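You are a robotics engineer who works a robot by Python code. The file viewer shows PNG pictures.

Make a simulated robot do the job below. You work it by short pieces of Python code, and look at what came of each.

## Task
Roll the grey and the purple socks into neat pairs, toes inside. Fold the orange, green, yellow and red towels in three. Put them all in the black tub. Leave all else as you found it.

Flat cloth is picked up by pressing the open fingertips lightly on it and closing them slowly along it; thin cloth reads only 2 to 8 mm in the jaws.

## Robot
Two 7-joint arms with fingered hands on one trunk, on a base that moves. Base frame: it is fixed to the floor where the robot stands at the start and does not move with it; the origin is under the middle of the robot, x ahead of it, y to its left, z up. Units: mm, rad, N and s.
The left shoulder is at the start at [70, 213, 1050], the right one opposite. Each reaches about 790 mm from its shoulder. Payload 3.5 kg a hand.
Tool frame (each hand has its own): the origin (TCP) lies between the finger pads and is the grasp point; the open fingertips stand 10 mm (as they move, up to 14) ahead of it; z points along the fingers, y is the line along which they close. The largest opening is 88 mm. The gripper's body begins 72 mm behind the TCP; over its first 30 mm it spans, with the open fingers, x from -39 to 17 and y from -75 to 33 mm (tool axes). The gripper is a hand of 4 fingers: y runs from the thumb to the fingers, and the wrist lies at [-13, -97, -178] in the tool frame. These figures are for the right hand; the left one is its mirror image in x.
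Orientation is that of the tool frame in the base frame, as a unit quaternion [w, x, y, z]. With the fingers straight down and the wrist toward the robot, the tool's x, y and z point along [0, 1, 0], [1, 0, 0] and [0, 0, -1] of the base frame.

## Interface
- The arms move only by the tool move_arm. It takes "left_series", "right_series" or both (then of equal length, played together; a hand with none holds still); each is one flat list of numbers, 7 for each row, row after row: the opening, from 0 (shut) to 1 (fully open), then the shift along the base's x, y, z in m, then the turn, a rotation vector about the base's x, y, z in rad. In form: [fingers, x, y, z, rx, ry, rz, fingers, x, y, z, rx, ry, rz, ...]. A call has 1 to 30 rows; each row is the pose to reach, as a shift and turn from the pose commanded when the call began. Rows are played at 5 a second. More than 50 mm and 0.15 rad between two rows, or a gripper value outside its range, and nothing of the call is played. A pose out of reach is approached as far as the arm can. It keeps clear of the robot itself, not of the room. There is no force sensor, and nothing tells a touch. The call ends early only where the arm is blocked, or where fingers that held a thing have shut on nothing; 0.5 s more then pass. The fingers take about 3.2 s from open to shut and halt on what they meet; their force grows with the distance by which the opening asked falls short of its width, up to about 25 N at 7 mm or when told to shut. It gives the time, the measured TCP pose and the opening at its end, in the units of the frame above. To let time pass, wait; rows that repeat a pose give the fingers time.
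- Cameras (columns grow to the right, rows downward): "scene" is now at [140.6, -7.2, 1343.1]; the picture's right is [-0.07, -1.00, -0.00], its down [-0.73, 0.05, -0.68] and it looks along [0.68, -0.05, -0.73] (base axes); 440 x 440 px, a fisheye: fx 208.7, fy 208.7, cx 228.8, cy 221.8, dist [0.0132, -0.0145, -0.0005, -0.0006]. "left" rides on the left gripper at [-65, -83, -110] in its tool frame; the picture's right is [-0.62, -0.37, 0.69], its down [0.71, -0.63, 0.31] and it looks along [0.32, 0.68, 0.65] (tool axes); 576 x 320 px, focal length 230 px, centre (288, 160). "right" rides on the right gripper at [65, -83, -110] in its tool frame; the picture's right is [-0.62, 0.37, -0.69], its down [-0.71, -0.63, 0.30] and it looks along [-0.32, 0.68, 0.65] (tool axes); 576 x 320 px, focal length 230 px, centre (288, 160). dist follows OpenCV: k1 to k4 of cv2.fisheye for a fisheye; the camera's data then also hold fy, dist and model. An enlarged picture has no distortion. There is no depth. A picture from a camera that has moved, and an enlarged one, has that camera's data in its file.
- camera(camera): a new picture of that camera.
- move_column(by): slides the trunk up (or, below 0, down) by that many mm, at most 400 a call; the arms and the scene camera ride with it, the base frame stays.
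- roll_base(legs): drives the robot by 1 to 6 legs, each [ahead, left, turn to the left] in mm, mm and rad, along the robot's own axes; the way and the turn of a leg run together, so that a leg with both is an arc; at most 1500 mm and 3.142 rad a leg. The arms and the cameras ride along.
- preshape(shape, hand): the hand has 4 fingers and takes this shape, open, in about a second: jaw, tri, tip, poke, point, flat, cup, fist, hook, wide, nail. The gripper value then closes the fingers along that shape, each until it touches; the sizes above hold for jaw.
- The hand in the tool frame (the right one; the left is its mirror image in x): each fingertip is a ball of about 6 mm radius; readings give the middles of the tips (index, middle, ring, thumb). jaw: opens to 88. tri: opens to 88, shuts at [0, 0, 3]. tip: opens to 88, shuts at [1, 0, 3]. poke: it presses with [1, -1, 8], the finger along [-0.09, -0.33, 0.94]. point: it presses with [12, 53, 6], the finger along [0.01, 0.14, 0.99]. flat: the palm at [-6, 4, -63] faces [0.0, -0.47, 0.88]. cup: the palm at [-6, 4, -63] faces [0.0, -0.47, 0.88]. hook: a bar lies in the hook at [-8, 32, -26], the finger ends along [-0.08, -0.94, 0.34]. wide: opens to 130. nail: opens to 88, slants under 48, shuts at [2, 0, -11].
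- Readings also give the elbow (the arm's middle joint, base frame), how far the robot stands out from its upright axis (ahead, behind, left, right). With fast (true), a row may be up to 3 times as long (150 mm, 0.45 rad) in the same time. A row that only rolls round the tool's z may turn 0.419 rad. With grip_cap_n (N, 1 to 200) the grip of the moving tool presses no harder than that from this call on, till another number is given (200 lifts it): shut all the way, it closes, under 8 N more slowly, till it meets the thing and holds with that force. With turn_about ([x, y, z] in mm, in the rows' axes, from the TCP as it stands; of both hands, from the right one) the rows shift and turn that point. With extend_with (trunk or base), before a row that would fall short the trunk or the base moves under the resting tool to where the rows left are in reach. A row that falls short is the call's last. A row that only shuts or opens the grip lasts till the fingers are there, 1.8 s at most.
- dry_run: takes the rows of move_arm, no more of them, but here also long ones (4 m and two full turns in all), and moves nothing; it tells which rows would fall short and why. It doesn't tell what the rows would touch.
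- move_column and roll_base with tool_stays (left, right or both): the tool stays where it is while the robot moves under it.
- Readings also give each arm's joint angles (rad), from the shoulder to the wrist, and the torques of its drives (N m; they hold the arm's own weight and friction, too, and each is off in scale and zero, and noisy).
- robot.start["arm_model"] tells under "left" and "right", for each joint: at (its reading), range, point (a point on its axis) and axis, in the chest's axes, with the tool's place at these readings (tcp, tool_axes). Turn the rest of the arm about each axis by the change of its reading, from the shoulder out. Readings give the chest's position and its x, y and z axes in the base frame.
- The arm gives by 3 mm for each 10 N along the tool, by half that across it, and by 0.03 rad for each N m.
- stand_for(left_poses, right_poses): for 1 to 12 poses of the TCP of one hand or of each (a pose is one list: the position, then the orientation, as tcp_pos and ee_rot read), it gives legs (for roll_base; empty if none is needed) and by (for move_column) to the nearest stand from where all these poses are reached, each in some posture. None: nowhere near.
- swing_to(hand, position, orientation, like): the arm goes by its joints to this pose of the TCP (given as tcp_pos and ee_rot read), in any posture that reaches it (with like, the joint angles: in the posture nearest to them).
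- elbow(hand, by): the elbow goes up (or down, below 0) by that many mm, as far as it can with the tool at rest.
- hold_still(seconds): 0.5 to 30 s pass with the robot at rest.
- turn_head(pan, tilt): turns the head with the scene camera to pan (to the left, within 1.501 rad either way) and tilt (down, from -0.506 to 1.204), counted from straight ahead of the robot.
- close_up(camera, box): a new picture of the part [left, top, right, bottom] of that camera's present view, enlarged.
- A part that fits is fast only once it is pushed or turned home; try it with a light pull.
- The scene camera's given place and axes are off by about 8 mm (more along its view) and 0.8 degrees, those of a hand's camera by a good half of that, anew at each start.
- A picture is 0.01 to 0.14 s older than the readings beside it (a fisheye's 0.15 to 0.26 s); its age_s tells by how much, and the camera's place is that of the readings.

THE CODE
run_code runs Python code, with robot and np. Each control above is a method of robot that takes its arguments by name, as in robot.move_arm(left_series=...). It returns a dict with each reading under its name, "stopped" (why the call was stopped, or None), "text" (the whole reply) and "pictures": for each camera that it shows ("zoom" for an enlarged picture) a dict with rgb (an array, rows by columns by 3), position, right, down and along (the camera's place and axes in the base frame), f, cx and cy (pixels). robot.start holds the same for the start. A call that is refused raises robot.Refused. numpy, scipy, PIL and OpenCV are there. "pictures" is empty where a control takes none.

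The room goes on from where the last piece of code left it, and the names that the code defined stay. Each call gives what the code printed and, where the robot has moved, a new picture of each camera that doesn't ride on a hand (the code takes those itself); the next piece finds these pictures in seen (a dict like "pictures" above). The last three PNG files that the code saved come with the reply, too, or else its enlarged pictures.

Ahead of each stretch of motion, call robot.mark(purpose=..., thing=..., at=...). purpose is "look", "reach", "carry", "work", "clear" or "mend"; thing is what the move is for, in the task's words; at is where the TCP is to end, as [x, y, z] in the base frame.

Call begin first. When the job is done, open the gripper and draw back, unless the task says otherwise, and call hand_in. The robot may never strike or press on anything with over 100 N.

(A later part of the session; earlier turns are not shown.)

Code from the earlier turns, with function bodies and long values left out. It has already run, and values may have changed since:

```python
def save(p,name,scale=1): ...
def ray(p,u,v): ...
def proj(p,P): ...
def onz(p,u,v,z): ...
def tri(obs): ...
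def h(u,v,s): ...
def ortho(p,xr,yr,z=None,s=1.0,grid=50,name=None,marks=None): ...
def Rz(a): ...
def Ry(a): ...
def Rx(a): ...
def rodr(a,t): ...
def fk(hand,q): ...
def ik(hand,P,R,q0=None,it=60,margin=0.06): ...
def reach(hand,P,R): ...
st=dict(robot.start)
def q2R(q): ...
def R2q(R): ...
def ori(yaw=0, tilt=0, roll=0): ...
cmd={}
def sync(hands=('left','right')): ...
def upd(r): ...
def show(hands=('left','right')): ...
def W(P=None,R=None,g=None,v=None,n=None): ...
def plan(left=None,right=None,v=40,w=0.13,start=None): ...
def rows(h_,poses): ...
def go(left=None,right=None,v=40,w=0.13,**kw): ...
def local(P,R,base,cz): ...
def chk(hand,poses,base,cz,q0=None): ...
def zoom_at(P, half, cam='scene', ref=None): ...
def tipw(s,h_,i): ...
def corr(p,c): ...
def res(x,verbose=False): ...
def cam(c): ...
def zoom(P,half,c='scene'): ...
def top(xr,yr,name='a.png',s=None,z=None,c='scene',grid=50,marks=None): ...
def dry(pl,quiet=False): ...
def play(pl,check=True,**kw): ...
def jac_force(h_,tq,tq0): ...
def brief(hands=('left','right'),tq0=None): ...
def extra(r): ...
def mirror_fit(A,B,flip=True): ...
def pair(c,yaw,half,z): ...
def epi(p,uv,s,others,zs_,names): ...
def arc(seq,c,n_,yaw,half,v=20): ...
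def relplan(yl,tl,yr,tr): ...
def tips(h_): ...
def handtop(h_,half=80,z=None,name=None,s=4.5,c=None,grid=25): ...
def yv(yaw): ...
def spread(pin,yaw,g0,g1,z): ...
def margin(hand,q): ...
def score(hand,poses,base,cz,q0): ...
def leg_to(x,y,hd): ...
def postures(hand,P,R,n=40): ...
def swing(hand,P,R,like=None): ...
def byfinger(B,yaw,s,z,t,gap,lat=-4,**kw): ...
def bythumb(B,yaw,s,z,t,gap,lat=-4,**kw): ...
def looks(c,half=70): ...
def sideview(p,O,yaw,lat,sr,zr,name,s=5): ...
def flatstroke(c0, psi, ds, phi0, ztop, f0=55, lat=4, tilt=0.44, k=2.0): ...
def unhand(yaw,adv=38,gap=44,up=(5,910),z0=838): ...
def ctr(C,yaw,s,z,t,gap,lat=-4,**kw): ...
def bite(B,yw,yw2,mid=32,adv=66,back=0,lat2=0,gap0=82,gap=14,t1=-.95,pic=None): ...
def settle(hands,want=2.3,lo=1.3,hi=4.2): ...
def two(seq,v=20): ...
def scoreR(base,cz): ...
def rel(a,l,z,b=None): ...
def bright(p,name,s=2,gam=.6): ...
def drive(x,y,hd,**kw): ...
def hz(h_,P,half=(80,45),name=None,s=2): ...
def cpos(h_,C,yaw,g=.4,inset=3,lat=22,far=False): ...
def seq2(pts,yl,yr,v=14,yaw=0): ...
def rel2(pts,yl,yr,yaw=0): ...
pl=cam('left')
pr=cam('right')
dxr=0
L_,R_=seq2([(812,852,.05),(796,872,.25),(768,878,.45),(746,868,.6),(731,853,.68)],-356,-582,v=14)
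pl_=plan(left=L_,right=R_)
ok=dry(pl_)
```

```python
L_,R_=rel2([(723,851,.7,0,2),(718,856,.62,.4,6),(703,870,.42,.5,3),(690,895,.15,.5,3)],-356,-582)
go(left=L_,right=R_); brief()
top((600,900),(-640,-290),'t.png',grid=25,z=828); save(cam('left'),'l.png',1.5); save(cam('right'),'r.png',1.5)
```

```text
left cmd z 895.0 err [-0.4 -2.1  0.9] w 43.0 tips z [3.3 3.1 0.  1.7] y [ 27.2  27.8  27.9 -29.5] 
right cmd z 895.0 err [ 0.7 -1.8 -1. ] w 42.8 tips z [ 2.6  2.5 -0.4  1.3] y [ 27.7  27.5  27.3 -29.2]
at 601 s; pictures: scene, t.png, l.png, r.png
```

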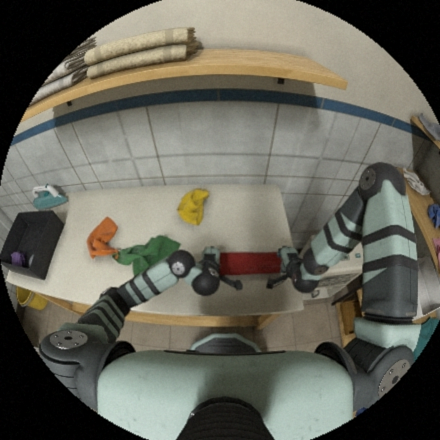

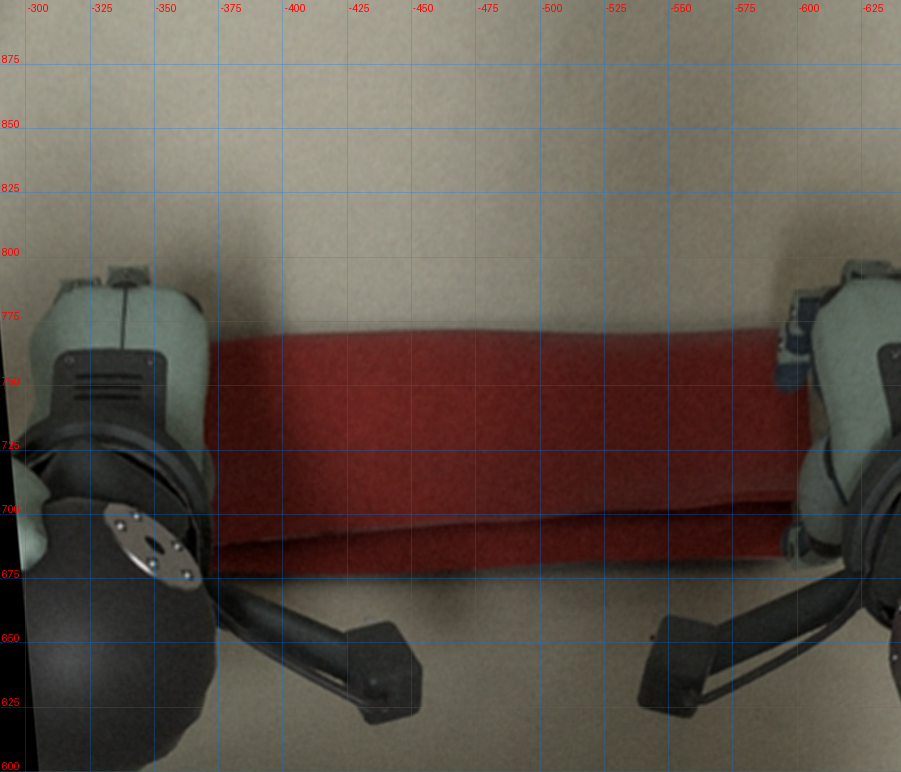

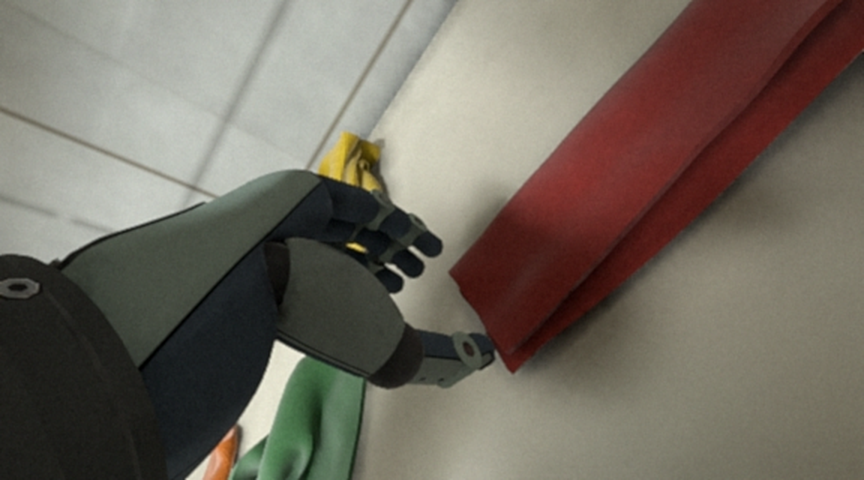

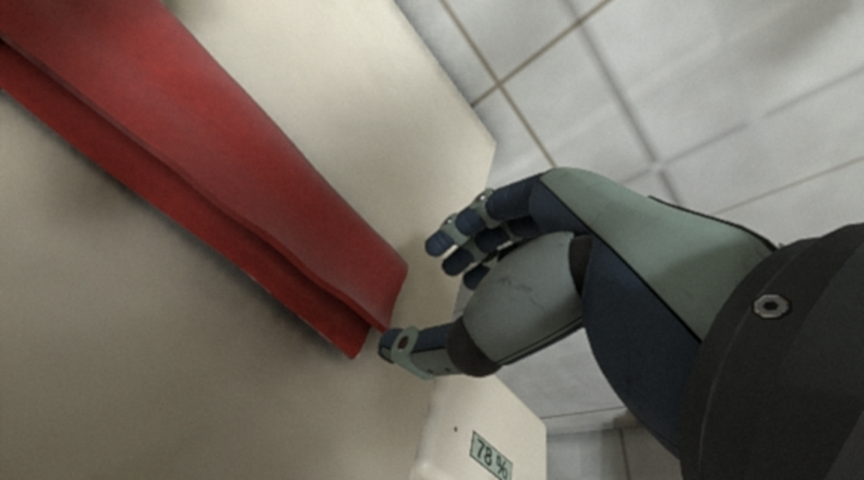

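```python
robot.mark(purpose='reach',thing='folded red towel',at=[731,-473,833])
go(left=[W((728,-465,875),ori(0,.03),.55,v=30),W((731,-472,850),ori(0,0),v=14),W((731,-472,832),v=9)],right=[W((690,-690,940),ori(.4,.1),.4,v=30)],grip_cap_n=12); settle(['left'],want=3,lo=2,hi=5.5); brief(['left'])
save(cam('right'),'r1.png',1.5)
go(left=[W(g=0,n=10)],grip_cap_n=12); brief(['left'])
robot.mark(purpose='carry',thing='folded red towel to the black tub',at=[832,617,840])
go(left=[W((731,-472,880),v=12),W((731,-472,940),v=20)]); brief(['left'])
save(zoom((731,-472,890),150),'a.png',2); save(cam('right'),'r.png',1.5)
```

```text
left cmd z 834.6 err [ 0.4 -3.1  4.2] w 48.3 tips z [ 3.1  4.4 -0.2  2. ] y [ 31.1  29.5  30.2 -30.6] 
left cmd z 834.6 err [ 0.4 -3.1  4.2] w 48.3 tips z [ 3.1  4.4 -0.2  2. ] y [ 31.1  29.5  30.2 -30.6] 
left cmd z 834.6 err [ 0.3 -3.5  4.2] w 16.8 tips z [3.2 3.  2.1 2.4] y [ 13.1  15.   12.1 -12. ] 
left cmd z 940.0 err [-0.3 -1.6  1.1] w 16.1 tips z [2.9 3.  0.6 1.7] y [ 13.3  15.   10.6 -10.3]
at 611 s; pictures: scene, r1.png, a.png, r.png
```

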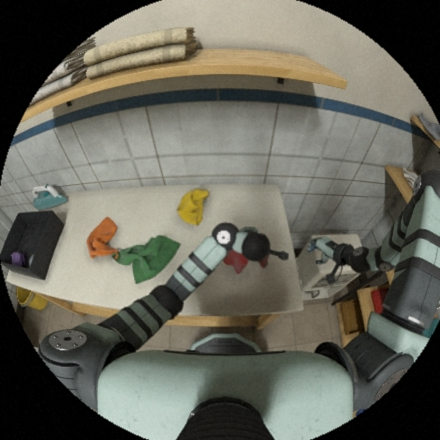

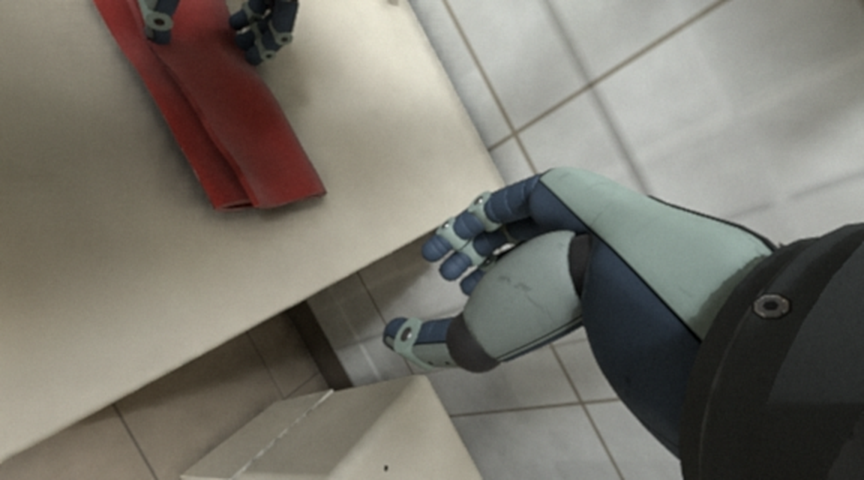

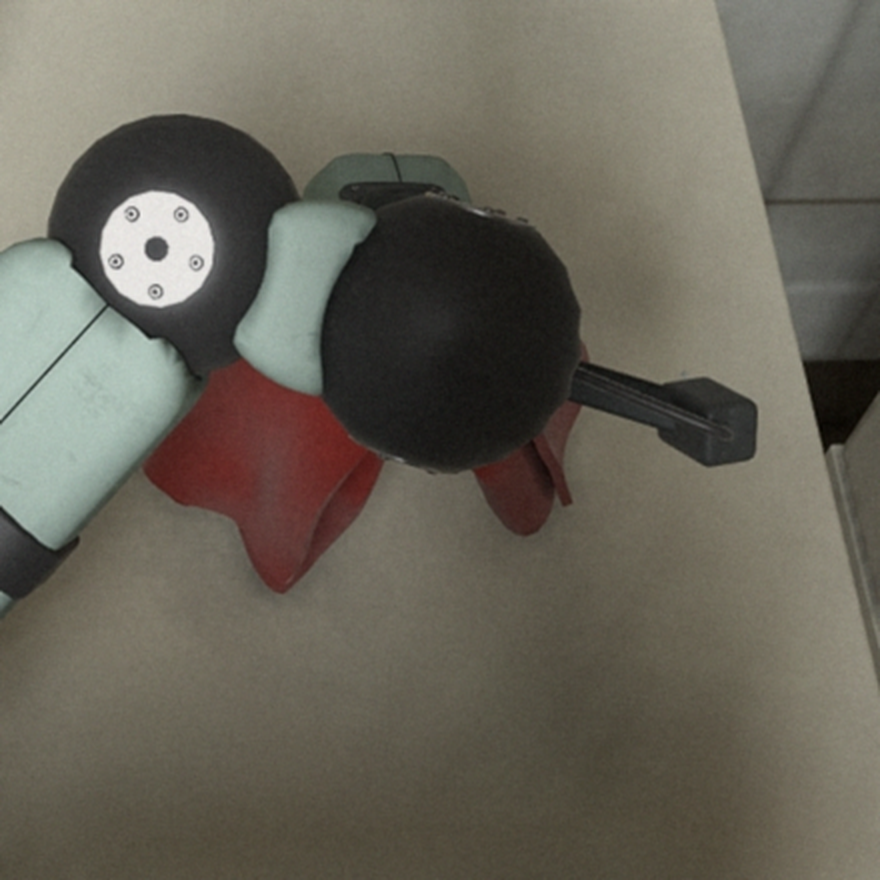

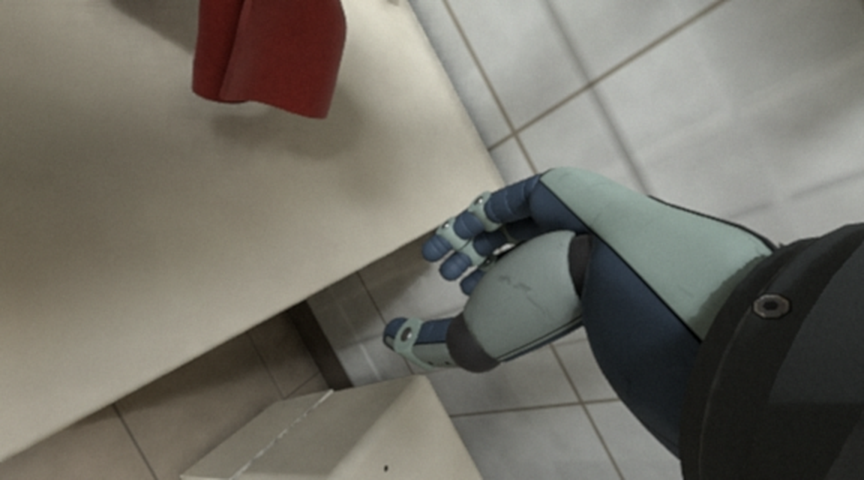

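```python
print(st['left_joint angles'],st['left_elbow'],st['right_elbow'])
for m,q,e in postures('left',(790,-300,1075),ori(0,0))[:6]: print(round(m,2),q.round(2),e.round())
save(cam('left'),'l.png',1.5); hz('right',(731,-500,880),(108,60))
```

```text
[0.586, -0.161, 2.419, 1.587, 1.148, 1.749, -1.285] [513.0, -244.0, 1031.1] [567.0, -747.9, 1384.1]
0.47 [2.45 0.06 0.54 1.96 0.54 0.1  0.12] [ 543. -175. 1471.]
0.42 [2.47 0.02 0.49 1.96 0.47 0.09 0.15] [ 538. -187. 1476.]
0.41 [ 2.13  0.37  1.04  1.91  1.06  0.25 -0.09] [ 582.  -94. 1399.]
0.39 [ 2.11  0.39  1.07  1.9   1.08  0.26 -0.1 ] [ 584.  -91. 1394.]
0.35 [ 2.08  0.4   1.11  1.9   1.11  0.27 -0.11] [ 586.  -88. 1387.]
0.35 [ 2.5  -0.05  0.42  1.96  0.38  0.07  0.19] [ 531. -205. 1481.]
at 613 s; pictures: l.png, r.png
```

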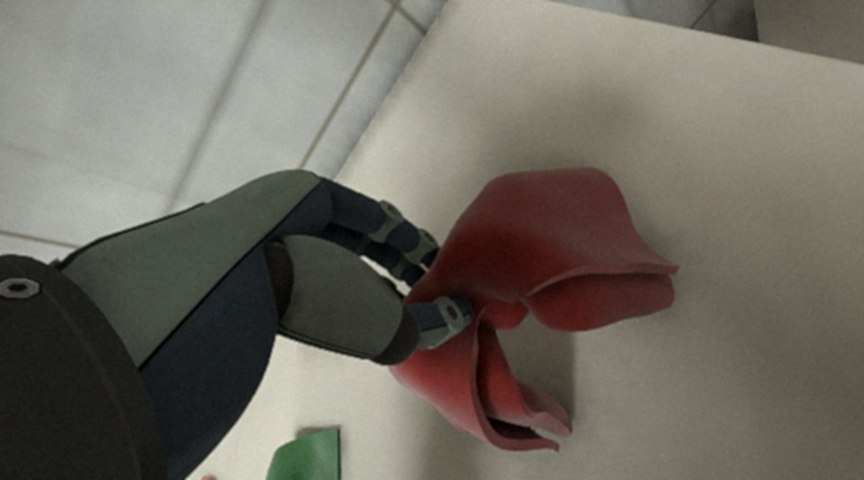

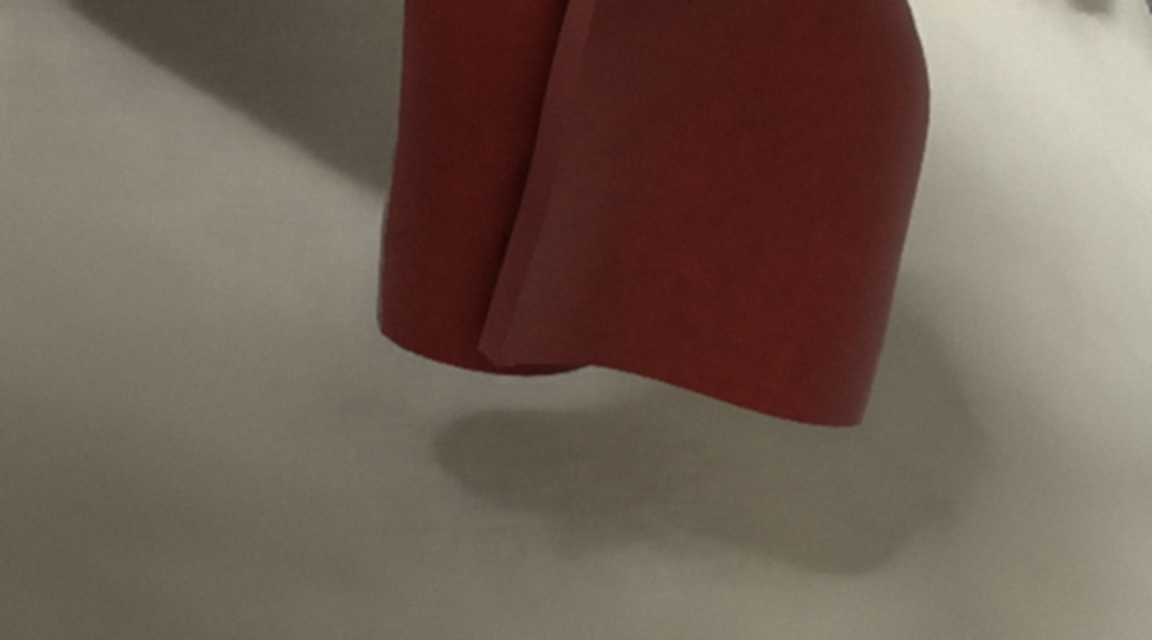

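```python
robot.mark(purpose='carry',thing='folded red towel (to the front of the table)',at=[600,-472,838])
go(left=[W((712,-472,925),v=12),W((650,-472,885),v=12),W((615,-472,855),v=12),W((605,-472,839),v=10)]); brief(['left'])
save(zoom((610,-472,850),160),'a.png',2); save(cam('left'),'l.png',1.5)
```

```text
left cmd z 839.0 err [ 0.7 -2.2  3.9] w 15.8 tips z [2.9 2.7 0.6 0.5] y [ 13.3  14.3  10.6 -10. ]
at 616 s; pictures: scene, a.png, l.png
```

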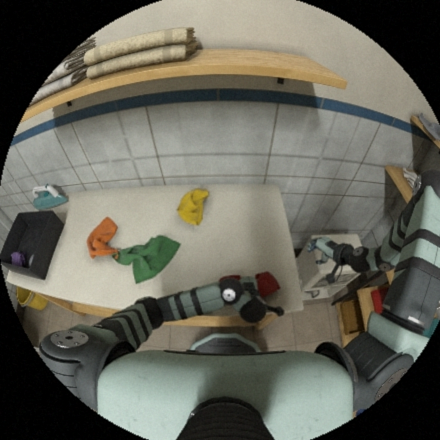

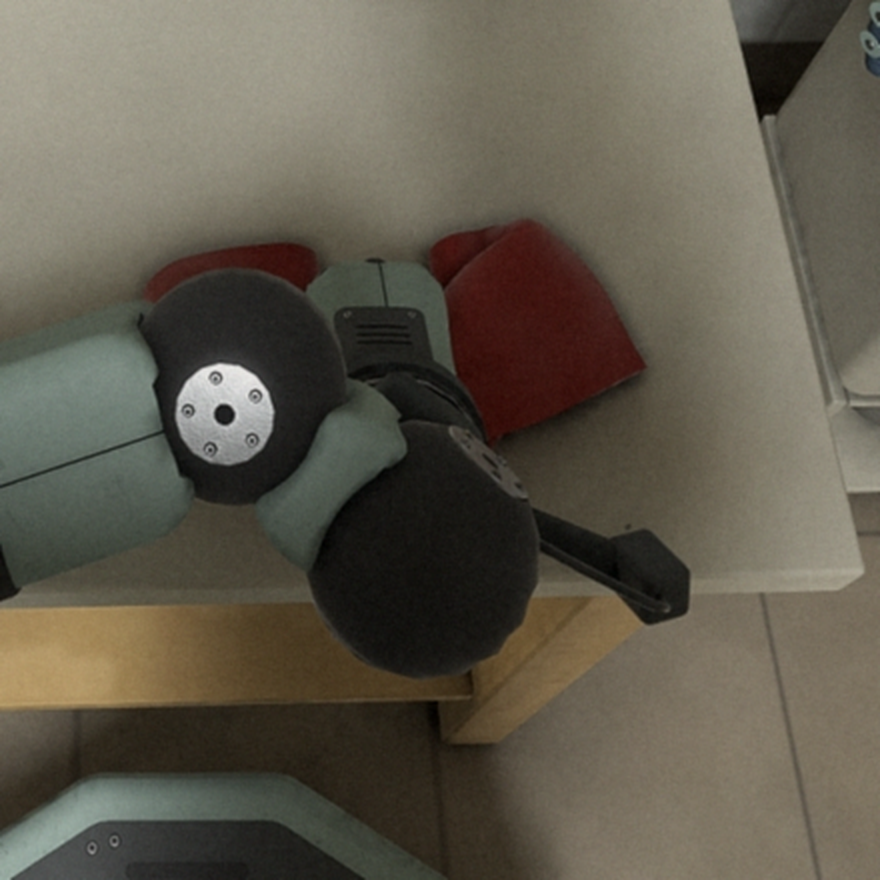

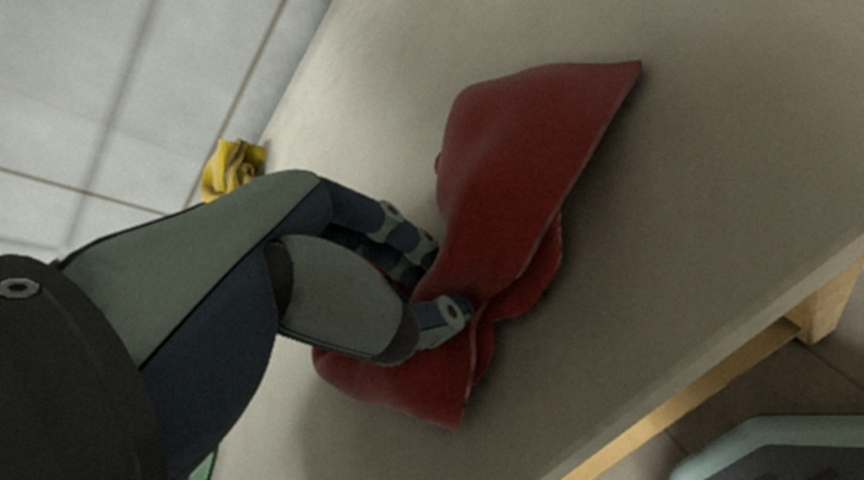

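```python
robot.mark(purpose='mend',thing='folded red towel (straighten its ends)',at=[605,-480,840])
go(left=[W((612,-440,880),v=14),W((615,-380,890),v=16),W((612,-315,868),v=16)]); brief(['left'])
save(zoom((610,-350,850),170),'a.png',2); save(cam('left'),'l.png',1.5); save(cam('right'),'r.png',1.5)
```

```text
left cmd z 868.0 err [-0.4 -0.6  1.5] w 15.4 tips z [ 2.9  2.7 -0.1  1.8] y [ 13.3  14.3   9.6 -10.3]
at 619 s; pictures: scene, a.png, l.png, r.png
```

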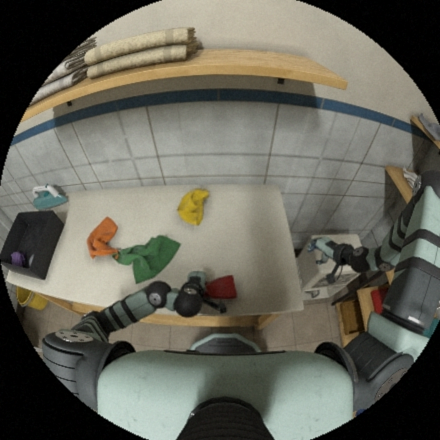

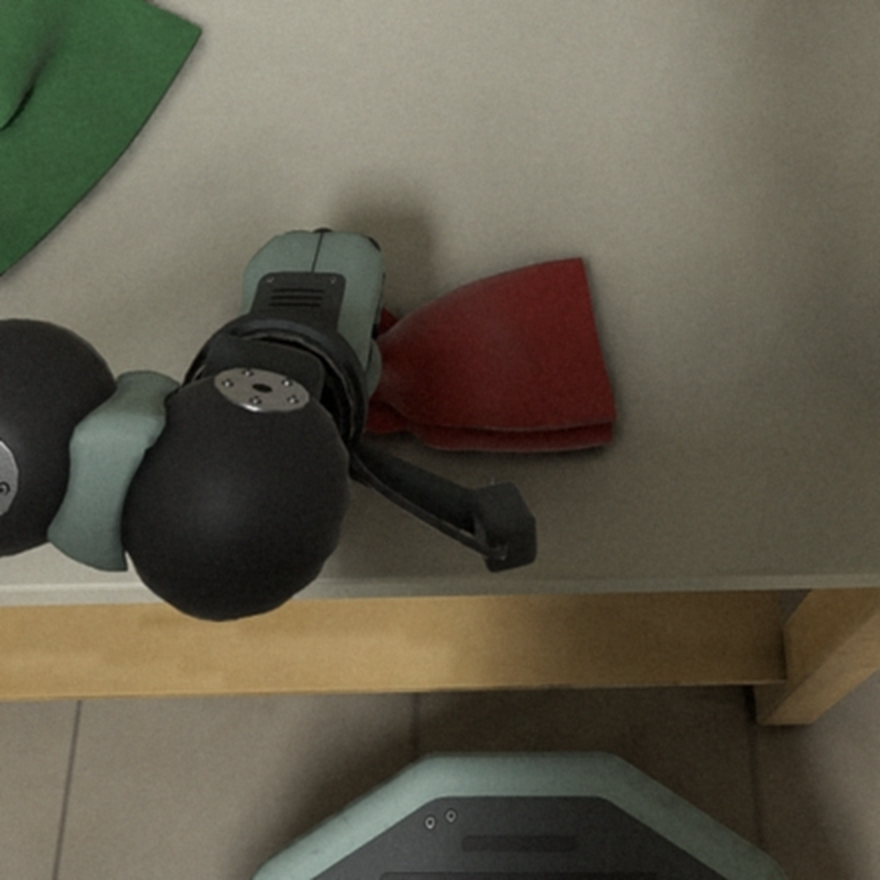

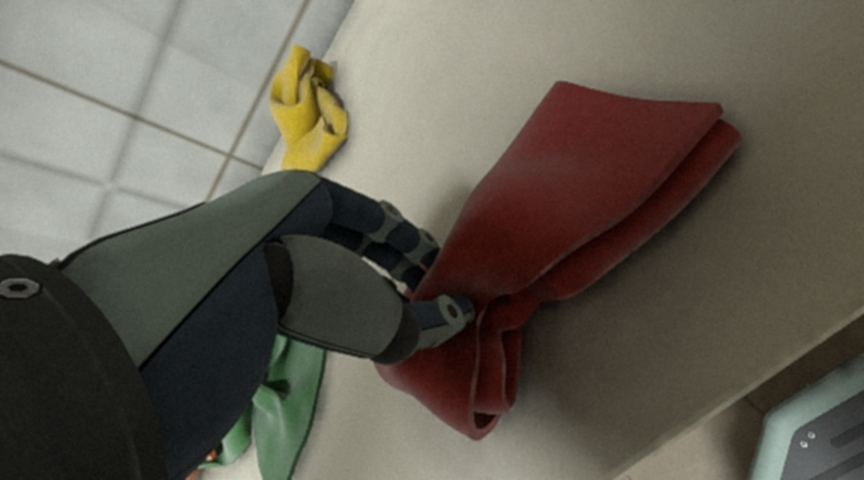

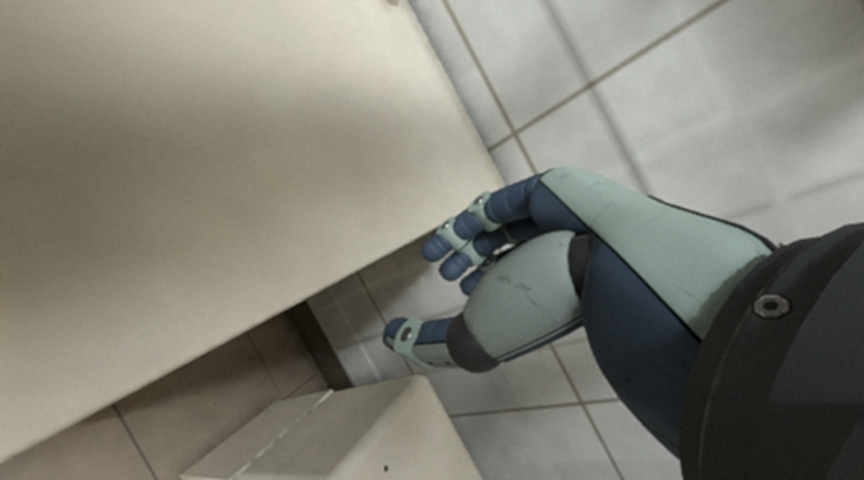

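```python
go(left=[W((612,-400,868),v=14)]); save(cam('left'),'l1.png',1.5)
go(left=[W((610,-480,862),v=14)]); brief(['left'])
save(zoom((610,-470,850),170),'a.png',2); save(cam('left'),'l.png',1.5)
```

```text
left cmd z 862.0 err [-1.2 -1.8  1. ] w 15.4 tips z [ 2.9  2.7 -0.1  1.8] y [ 13.3  14.3   9.6 -10.3]
at 623 s; pictures: scene, l1.png, a.png, l.png
```

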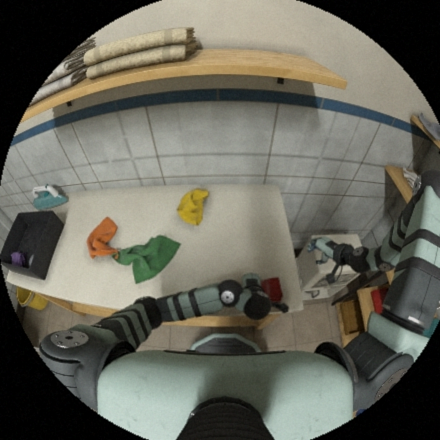

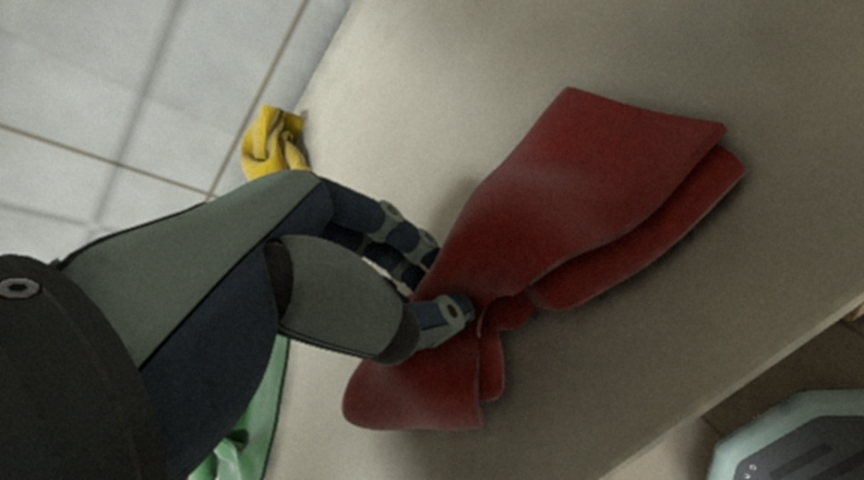

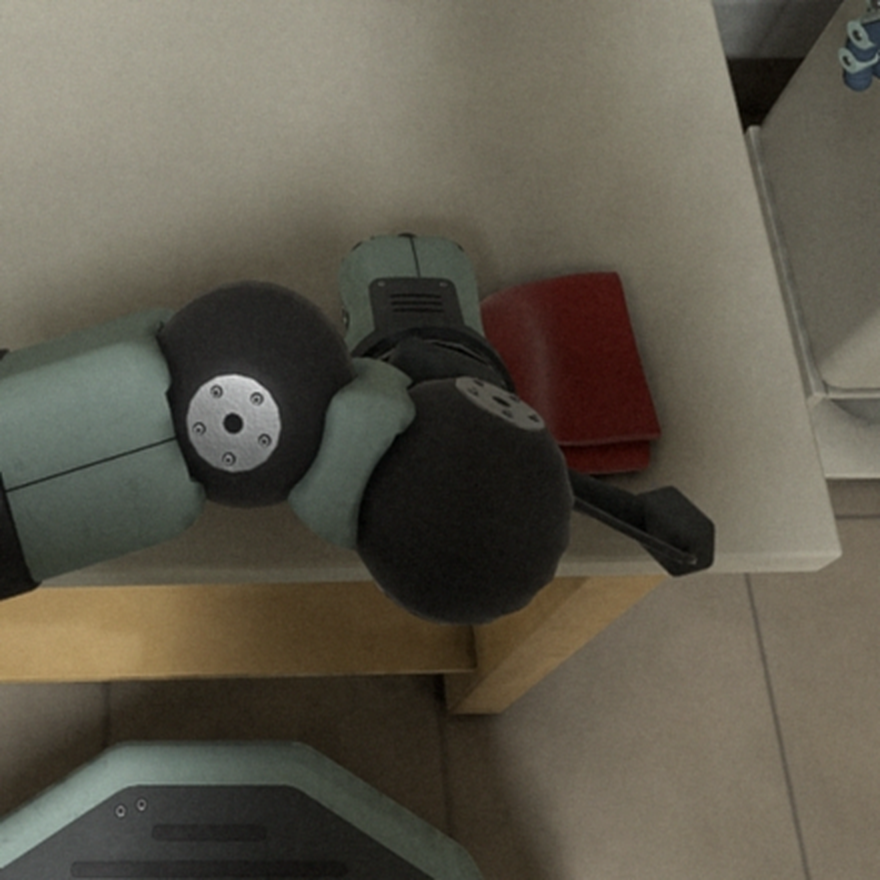

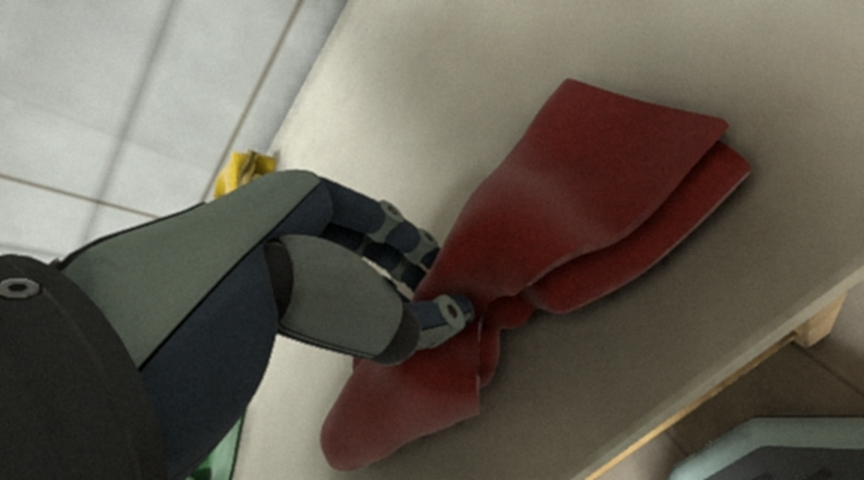

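```python
go(left=[W((612,-488,842),v=12)])
robot.mark(purpose='clear',thing='folded red towel',at=[760,-230,960])
go(left=[W((612,-488,844),g=.6,n=9),W((618,-482,900),v=20),W((690,-380,960),ori(-.2,.05),v=35)])
swing('left',(800,-190,960),ori(-.5,.1),like=[1.9,.6,.6,1.9,.3,.4,-.5]); print(st['left_joint angles'],st['left_elbow'])
top((520,760),(-660,-300),'t.png',grid=25,z=828); save(zoom((610,-480,830),170),'a.png',2)
```

```text
[2.145, 0.513, 0.188, 1.876, -0.161, 0.222, -0.958] [566.9, -38.1, 1376.0]
at 633 s; pictures: scene, t.png, a.png
```

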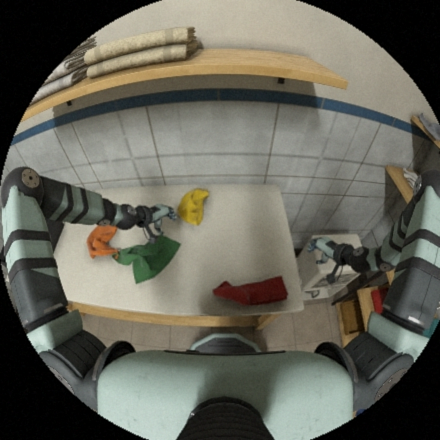

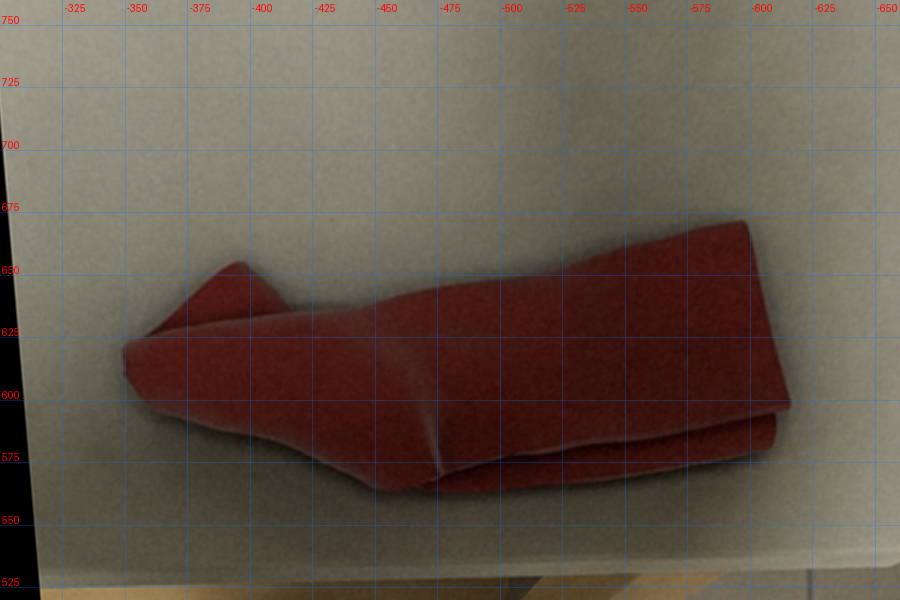

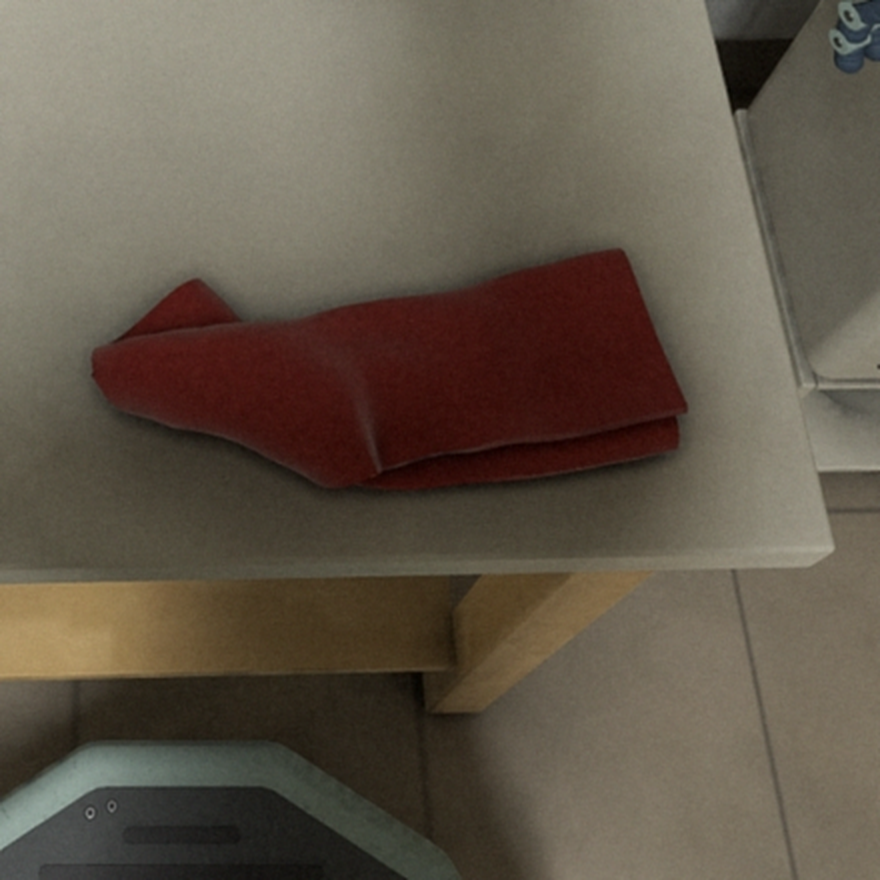

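```python
robot.mark(purpose='mend',thing='folded red towel (shake out the tucked corner)',at=[700,-450,1100])
go(right=[W((632,-585,885),ori(.14,0),.5,v=30),W((631,-576,850),v=14),W((631,-576,833),v=9)],grip_cap_n=12); settle(['right'],want=3,lo=2,hi=5.5)
go(right=[W(g=0,n=9)],grip_cap_n=12); brief(['right'])
go(right=[W((640,-560,890),v=16),W((690,-480,1010),ori(.1,.05),v=25),W((730,-410,1105),ori(0,.1),v=25)]); brief(['right'])
save(zoom((730,-410,960),150),'a.png',2); save(cam('left'),'l.png',1.5); save(cam('right'),'r.png',1.5)
```

```text
right cmd z 833.0 err [1.1 0.1 2.3] w 17.1 tips z [2.1 3.5 1.5 0.7] y [ 11.7  15.1  11.  -10.4] 
right cmd z 1105.0 err [ 0.6 -1.9 -1. ] w 10.9 tips z [3.6 3.4 1.6 1.4] y [ 9.4 12.1  7.6 -7.9]
at 644 s; pictures: scene, a.png, l.png, r.png
```

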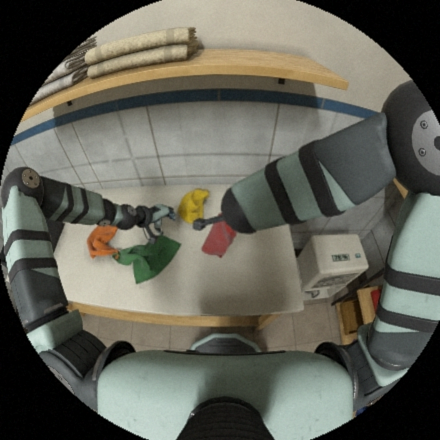

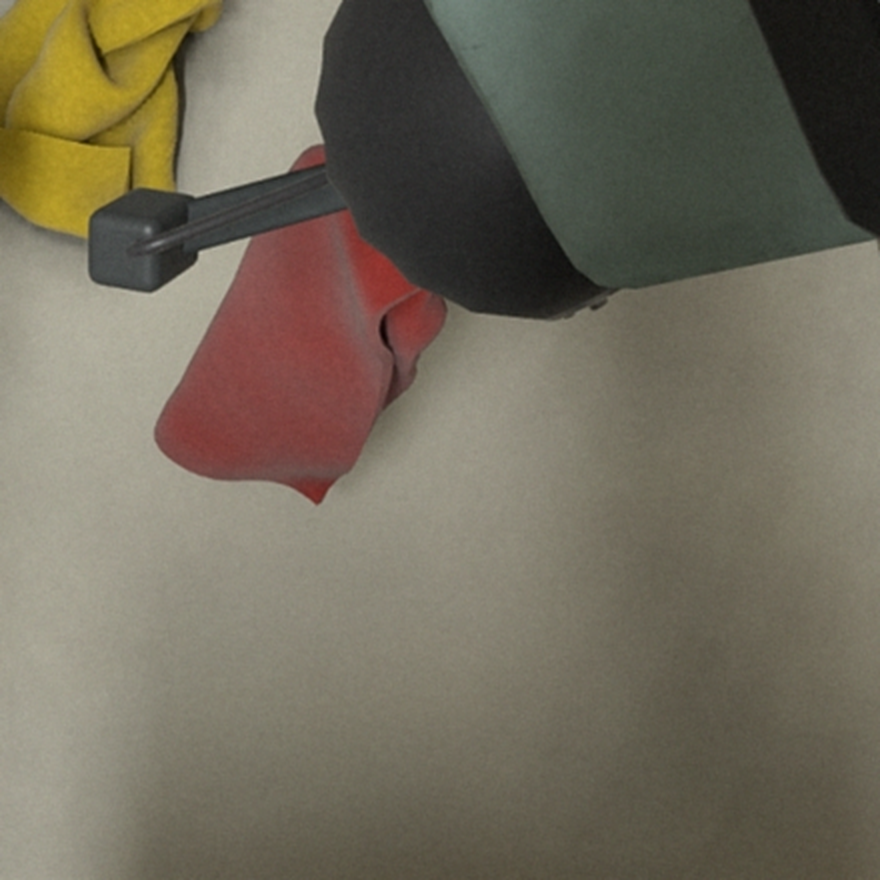

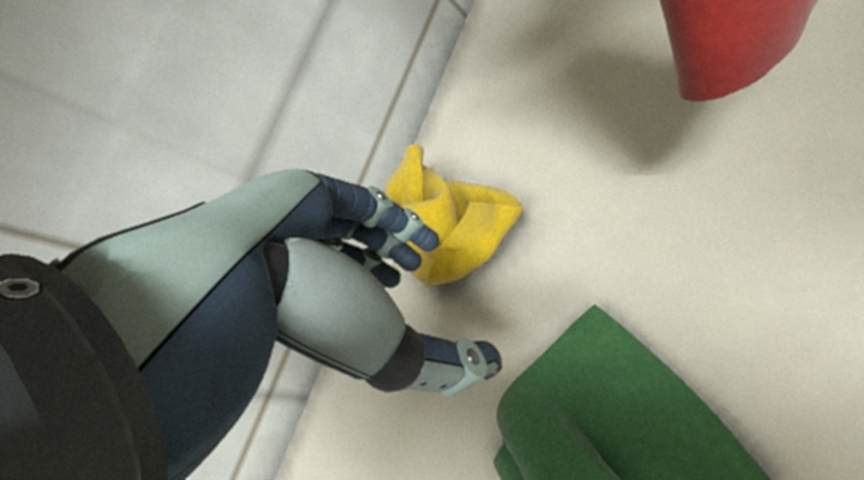

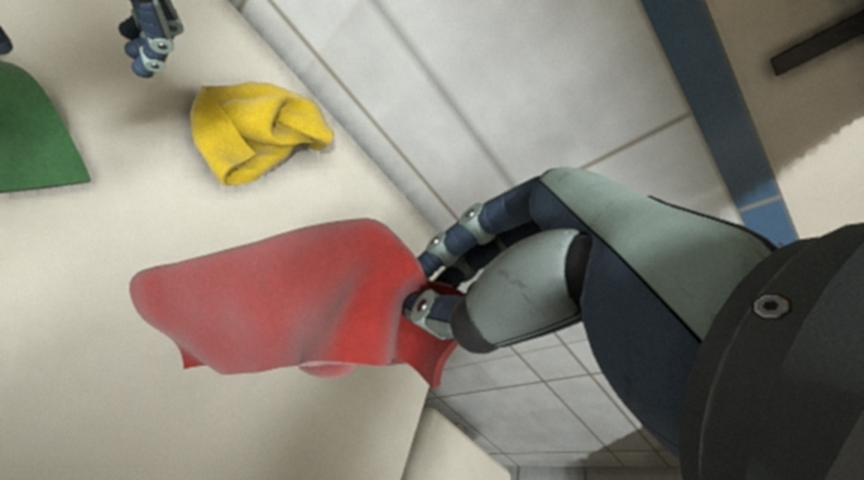

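```python
go(right=[W((735,-325,1092),ori(0,.1),v=28),W((735,-335,1062),v=14),W((735,-425,985),ori(0,.05),v=22),W((735,-520,900),ori(0,0),v=22),W((735,-570,858),v=16),W((735,-590,844),v=12)]); brief(['right'])
top((620,860),(-660,-290),'t.png',grid=25,z=828); save(cam('left'),'l.png',1.5); save(cam('right'),'r.png',1.5)
```

```text
right cmd z 844.0 err [ 0.6 -2.3 -0.1] w 9.4 tips z [3.6 2.8 0.8 1.8] y [ 9.4 10.5  5.9 -8.8]
at 651 s; pictures: scene, t.png, l.png, r.png
```

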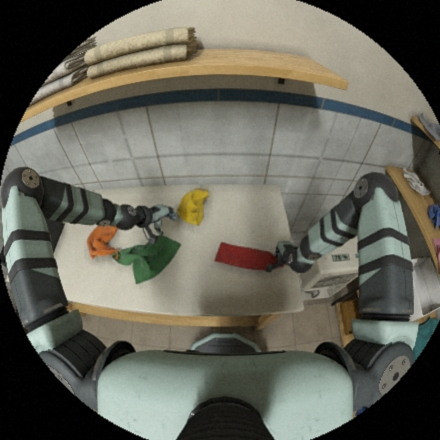

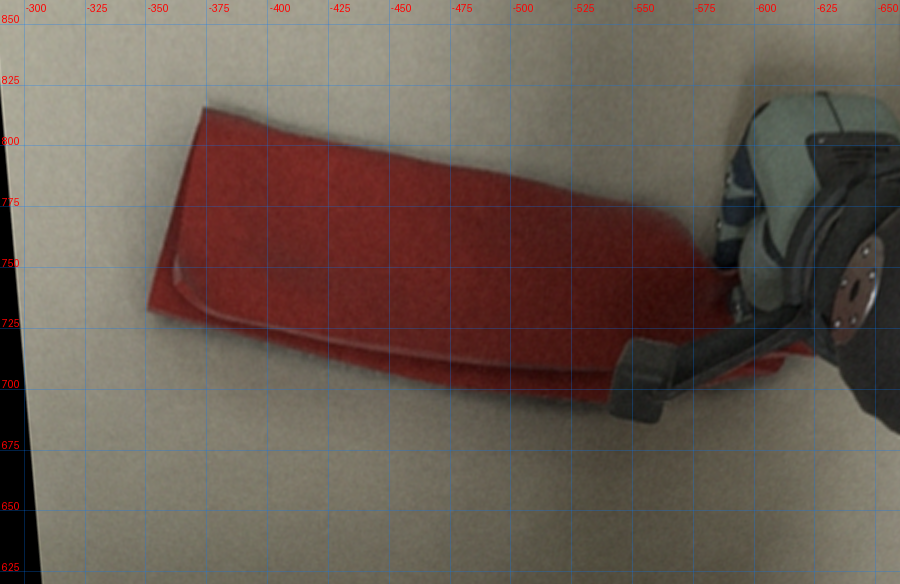

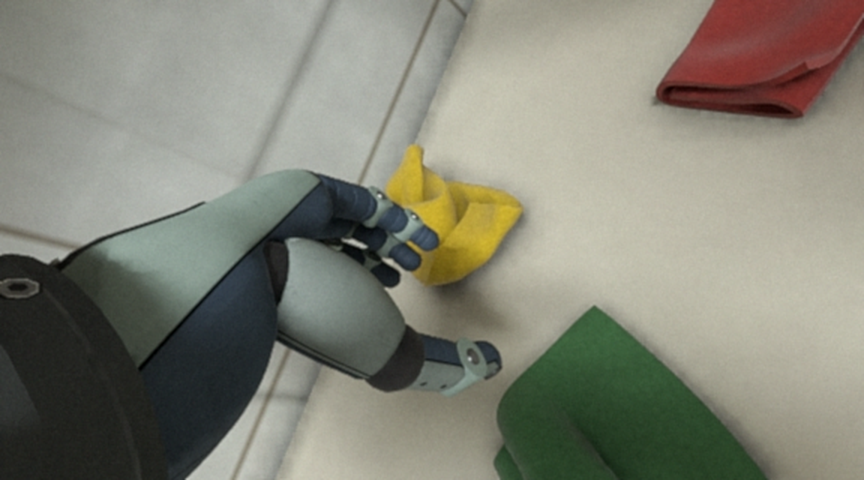

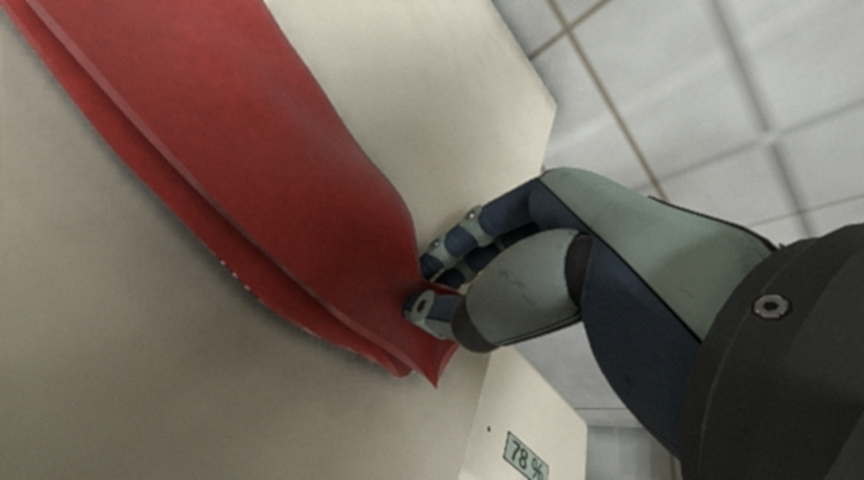

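```python
robot.mark(purpose='reach',thing='folded red towel (left end)',at=[768,-389,833])
go(left=[W((765,-370,885),ori(-.24,0),.5,v=30)]); hz('left',(765,-380,830),(108,60),'l1.png')
go(left=[W((767,-388,850),v=14),W((767,-388,834),v=9)],grip_cap_n=12); settle(['left'],want=3,lo=2,hi=5.5)
go(left=[W(g=0,n=9)],grip_cap_n=12); brief()
robot.mark(purpose='carry',thing='folded red towel to the black tub',at=[832,722,842])
go(left=[W((765,-386,880),ori(-.18,0),v=16),W((800,-285,1010),ori(0,0),v=30)],right=[W((735,-592,880),ori(-.1,0),v=16),W((800,-493,1010),ori(0,0),v=30)]); brief()
save(zoom((800,-390,1000),150),'a.png',2); save(cam('left'),'l.png',1.5)
```

```text
left cmd z 834.0 err [ 1.7 -1.6  4.1] w 16.1 tips z [ 2.5  2.1 -0.3  1.5] y [12.9 13.9  9.2 -9. ] 
right cmd z 844.0 err [ 0.  -3.6 -0.7] w 9.4 tips z [3.6 2.8 0.8 2.5] y [ 9.4 10.5  5.9 -9. ] 
left cmd z 1010.0 err [-0.7  0.7 -0.3] w 8.8 tips z [ 3.   3.2 -0.7  2. ] y [ 9.3 11.3  5.6 -9.6] 
right cmd z 1010.0 err [ 0.3 -1.8 -1.3] w 9.3 tips z [3.6 2.8 0.8 2.5] y [ 9.4 10.5  5.9 -9. ]
at 661 s; pictures: scene, l1.png, a.png, l.png
```

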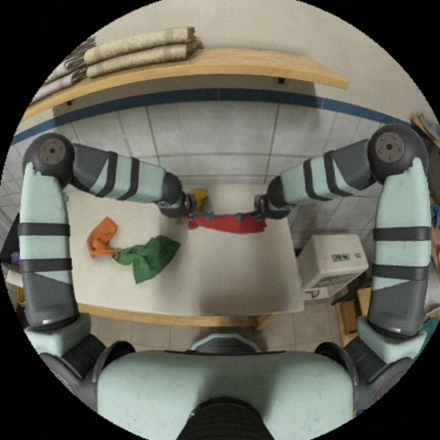

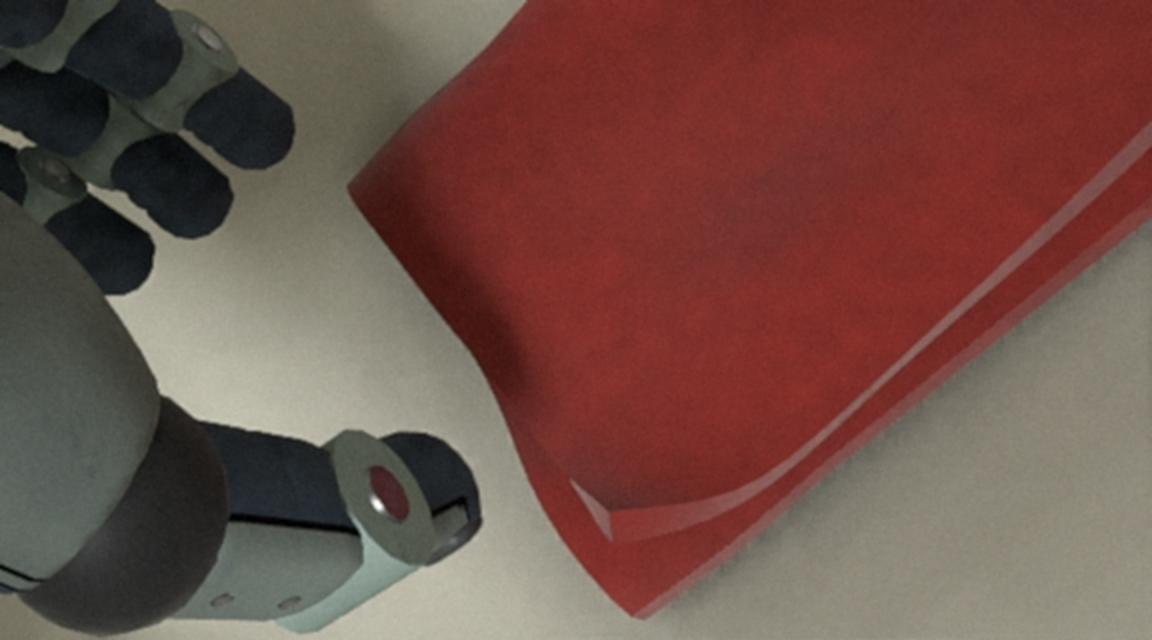

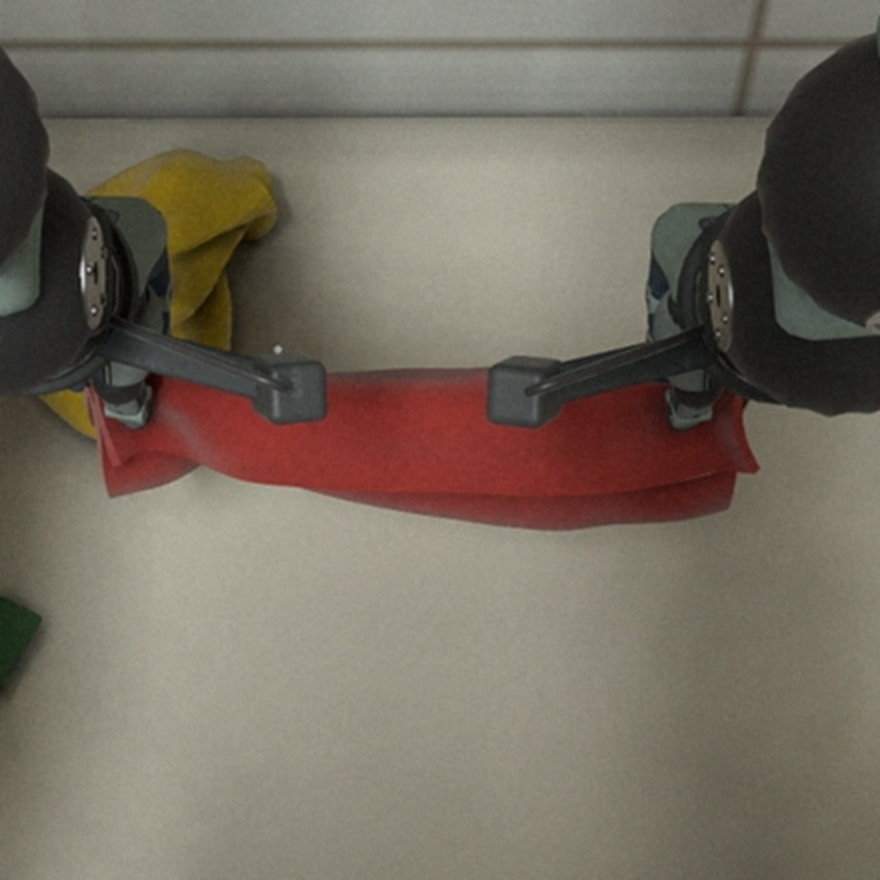

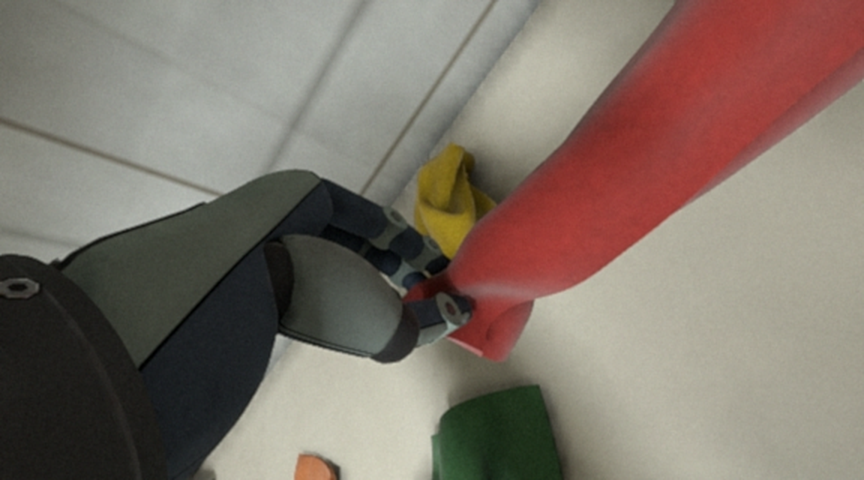

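```python
drive(262,617,0); print(cmd['left'][0],cmd['right'][0])
p=zoom((730,620,935),230); ortho(p,(530,930),(420,850),z=933,s=2,name='t.png',grid=25); save(cam('left'),'l.png',1.5); save(cam('right'),'r.png',1.5)
```

```text
base [271.0, 596.3, -0.015]
[ 804.9  695.3 1009.7] [ 800.5  485.3 1008.5]
at 666 s; pictures: scene, t.png, l.png, r.png
```

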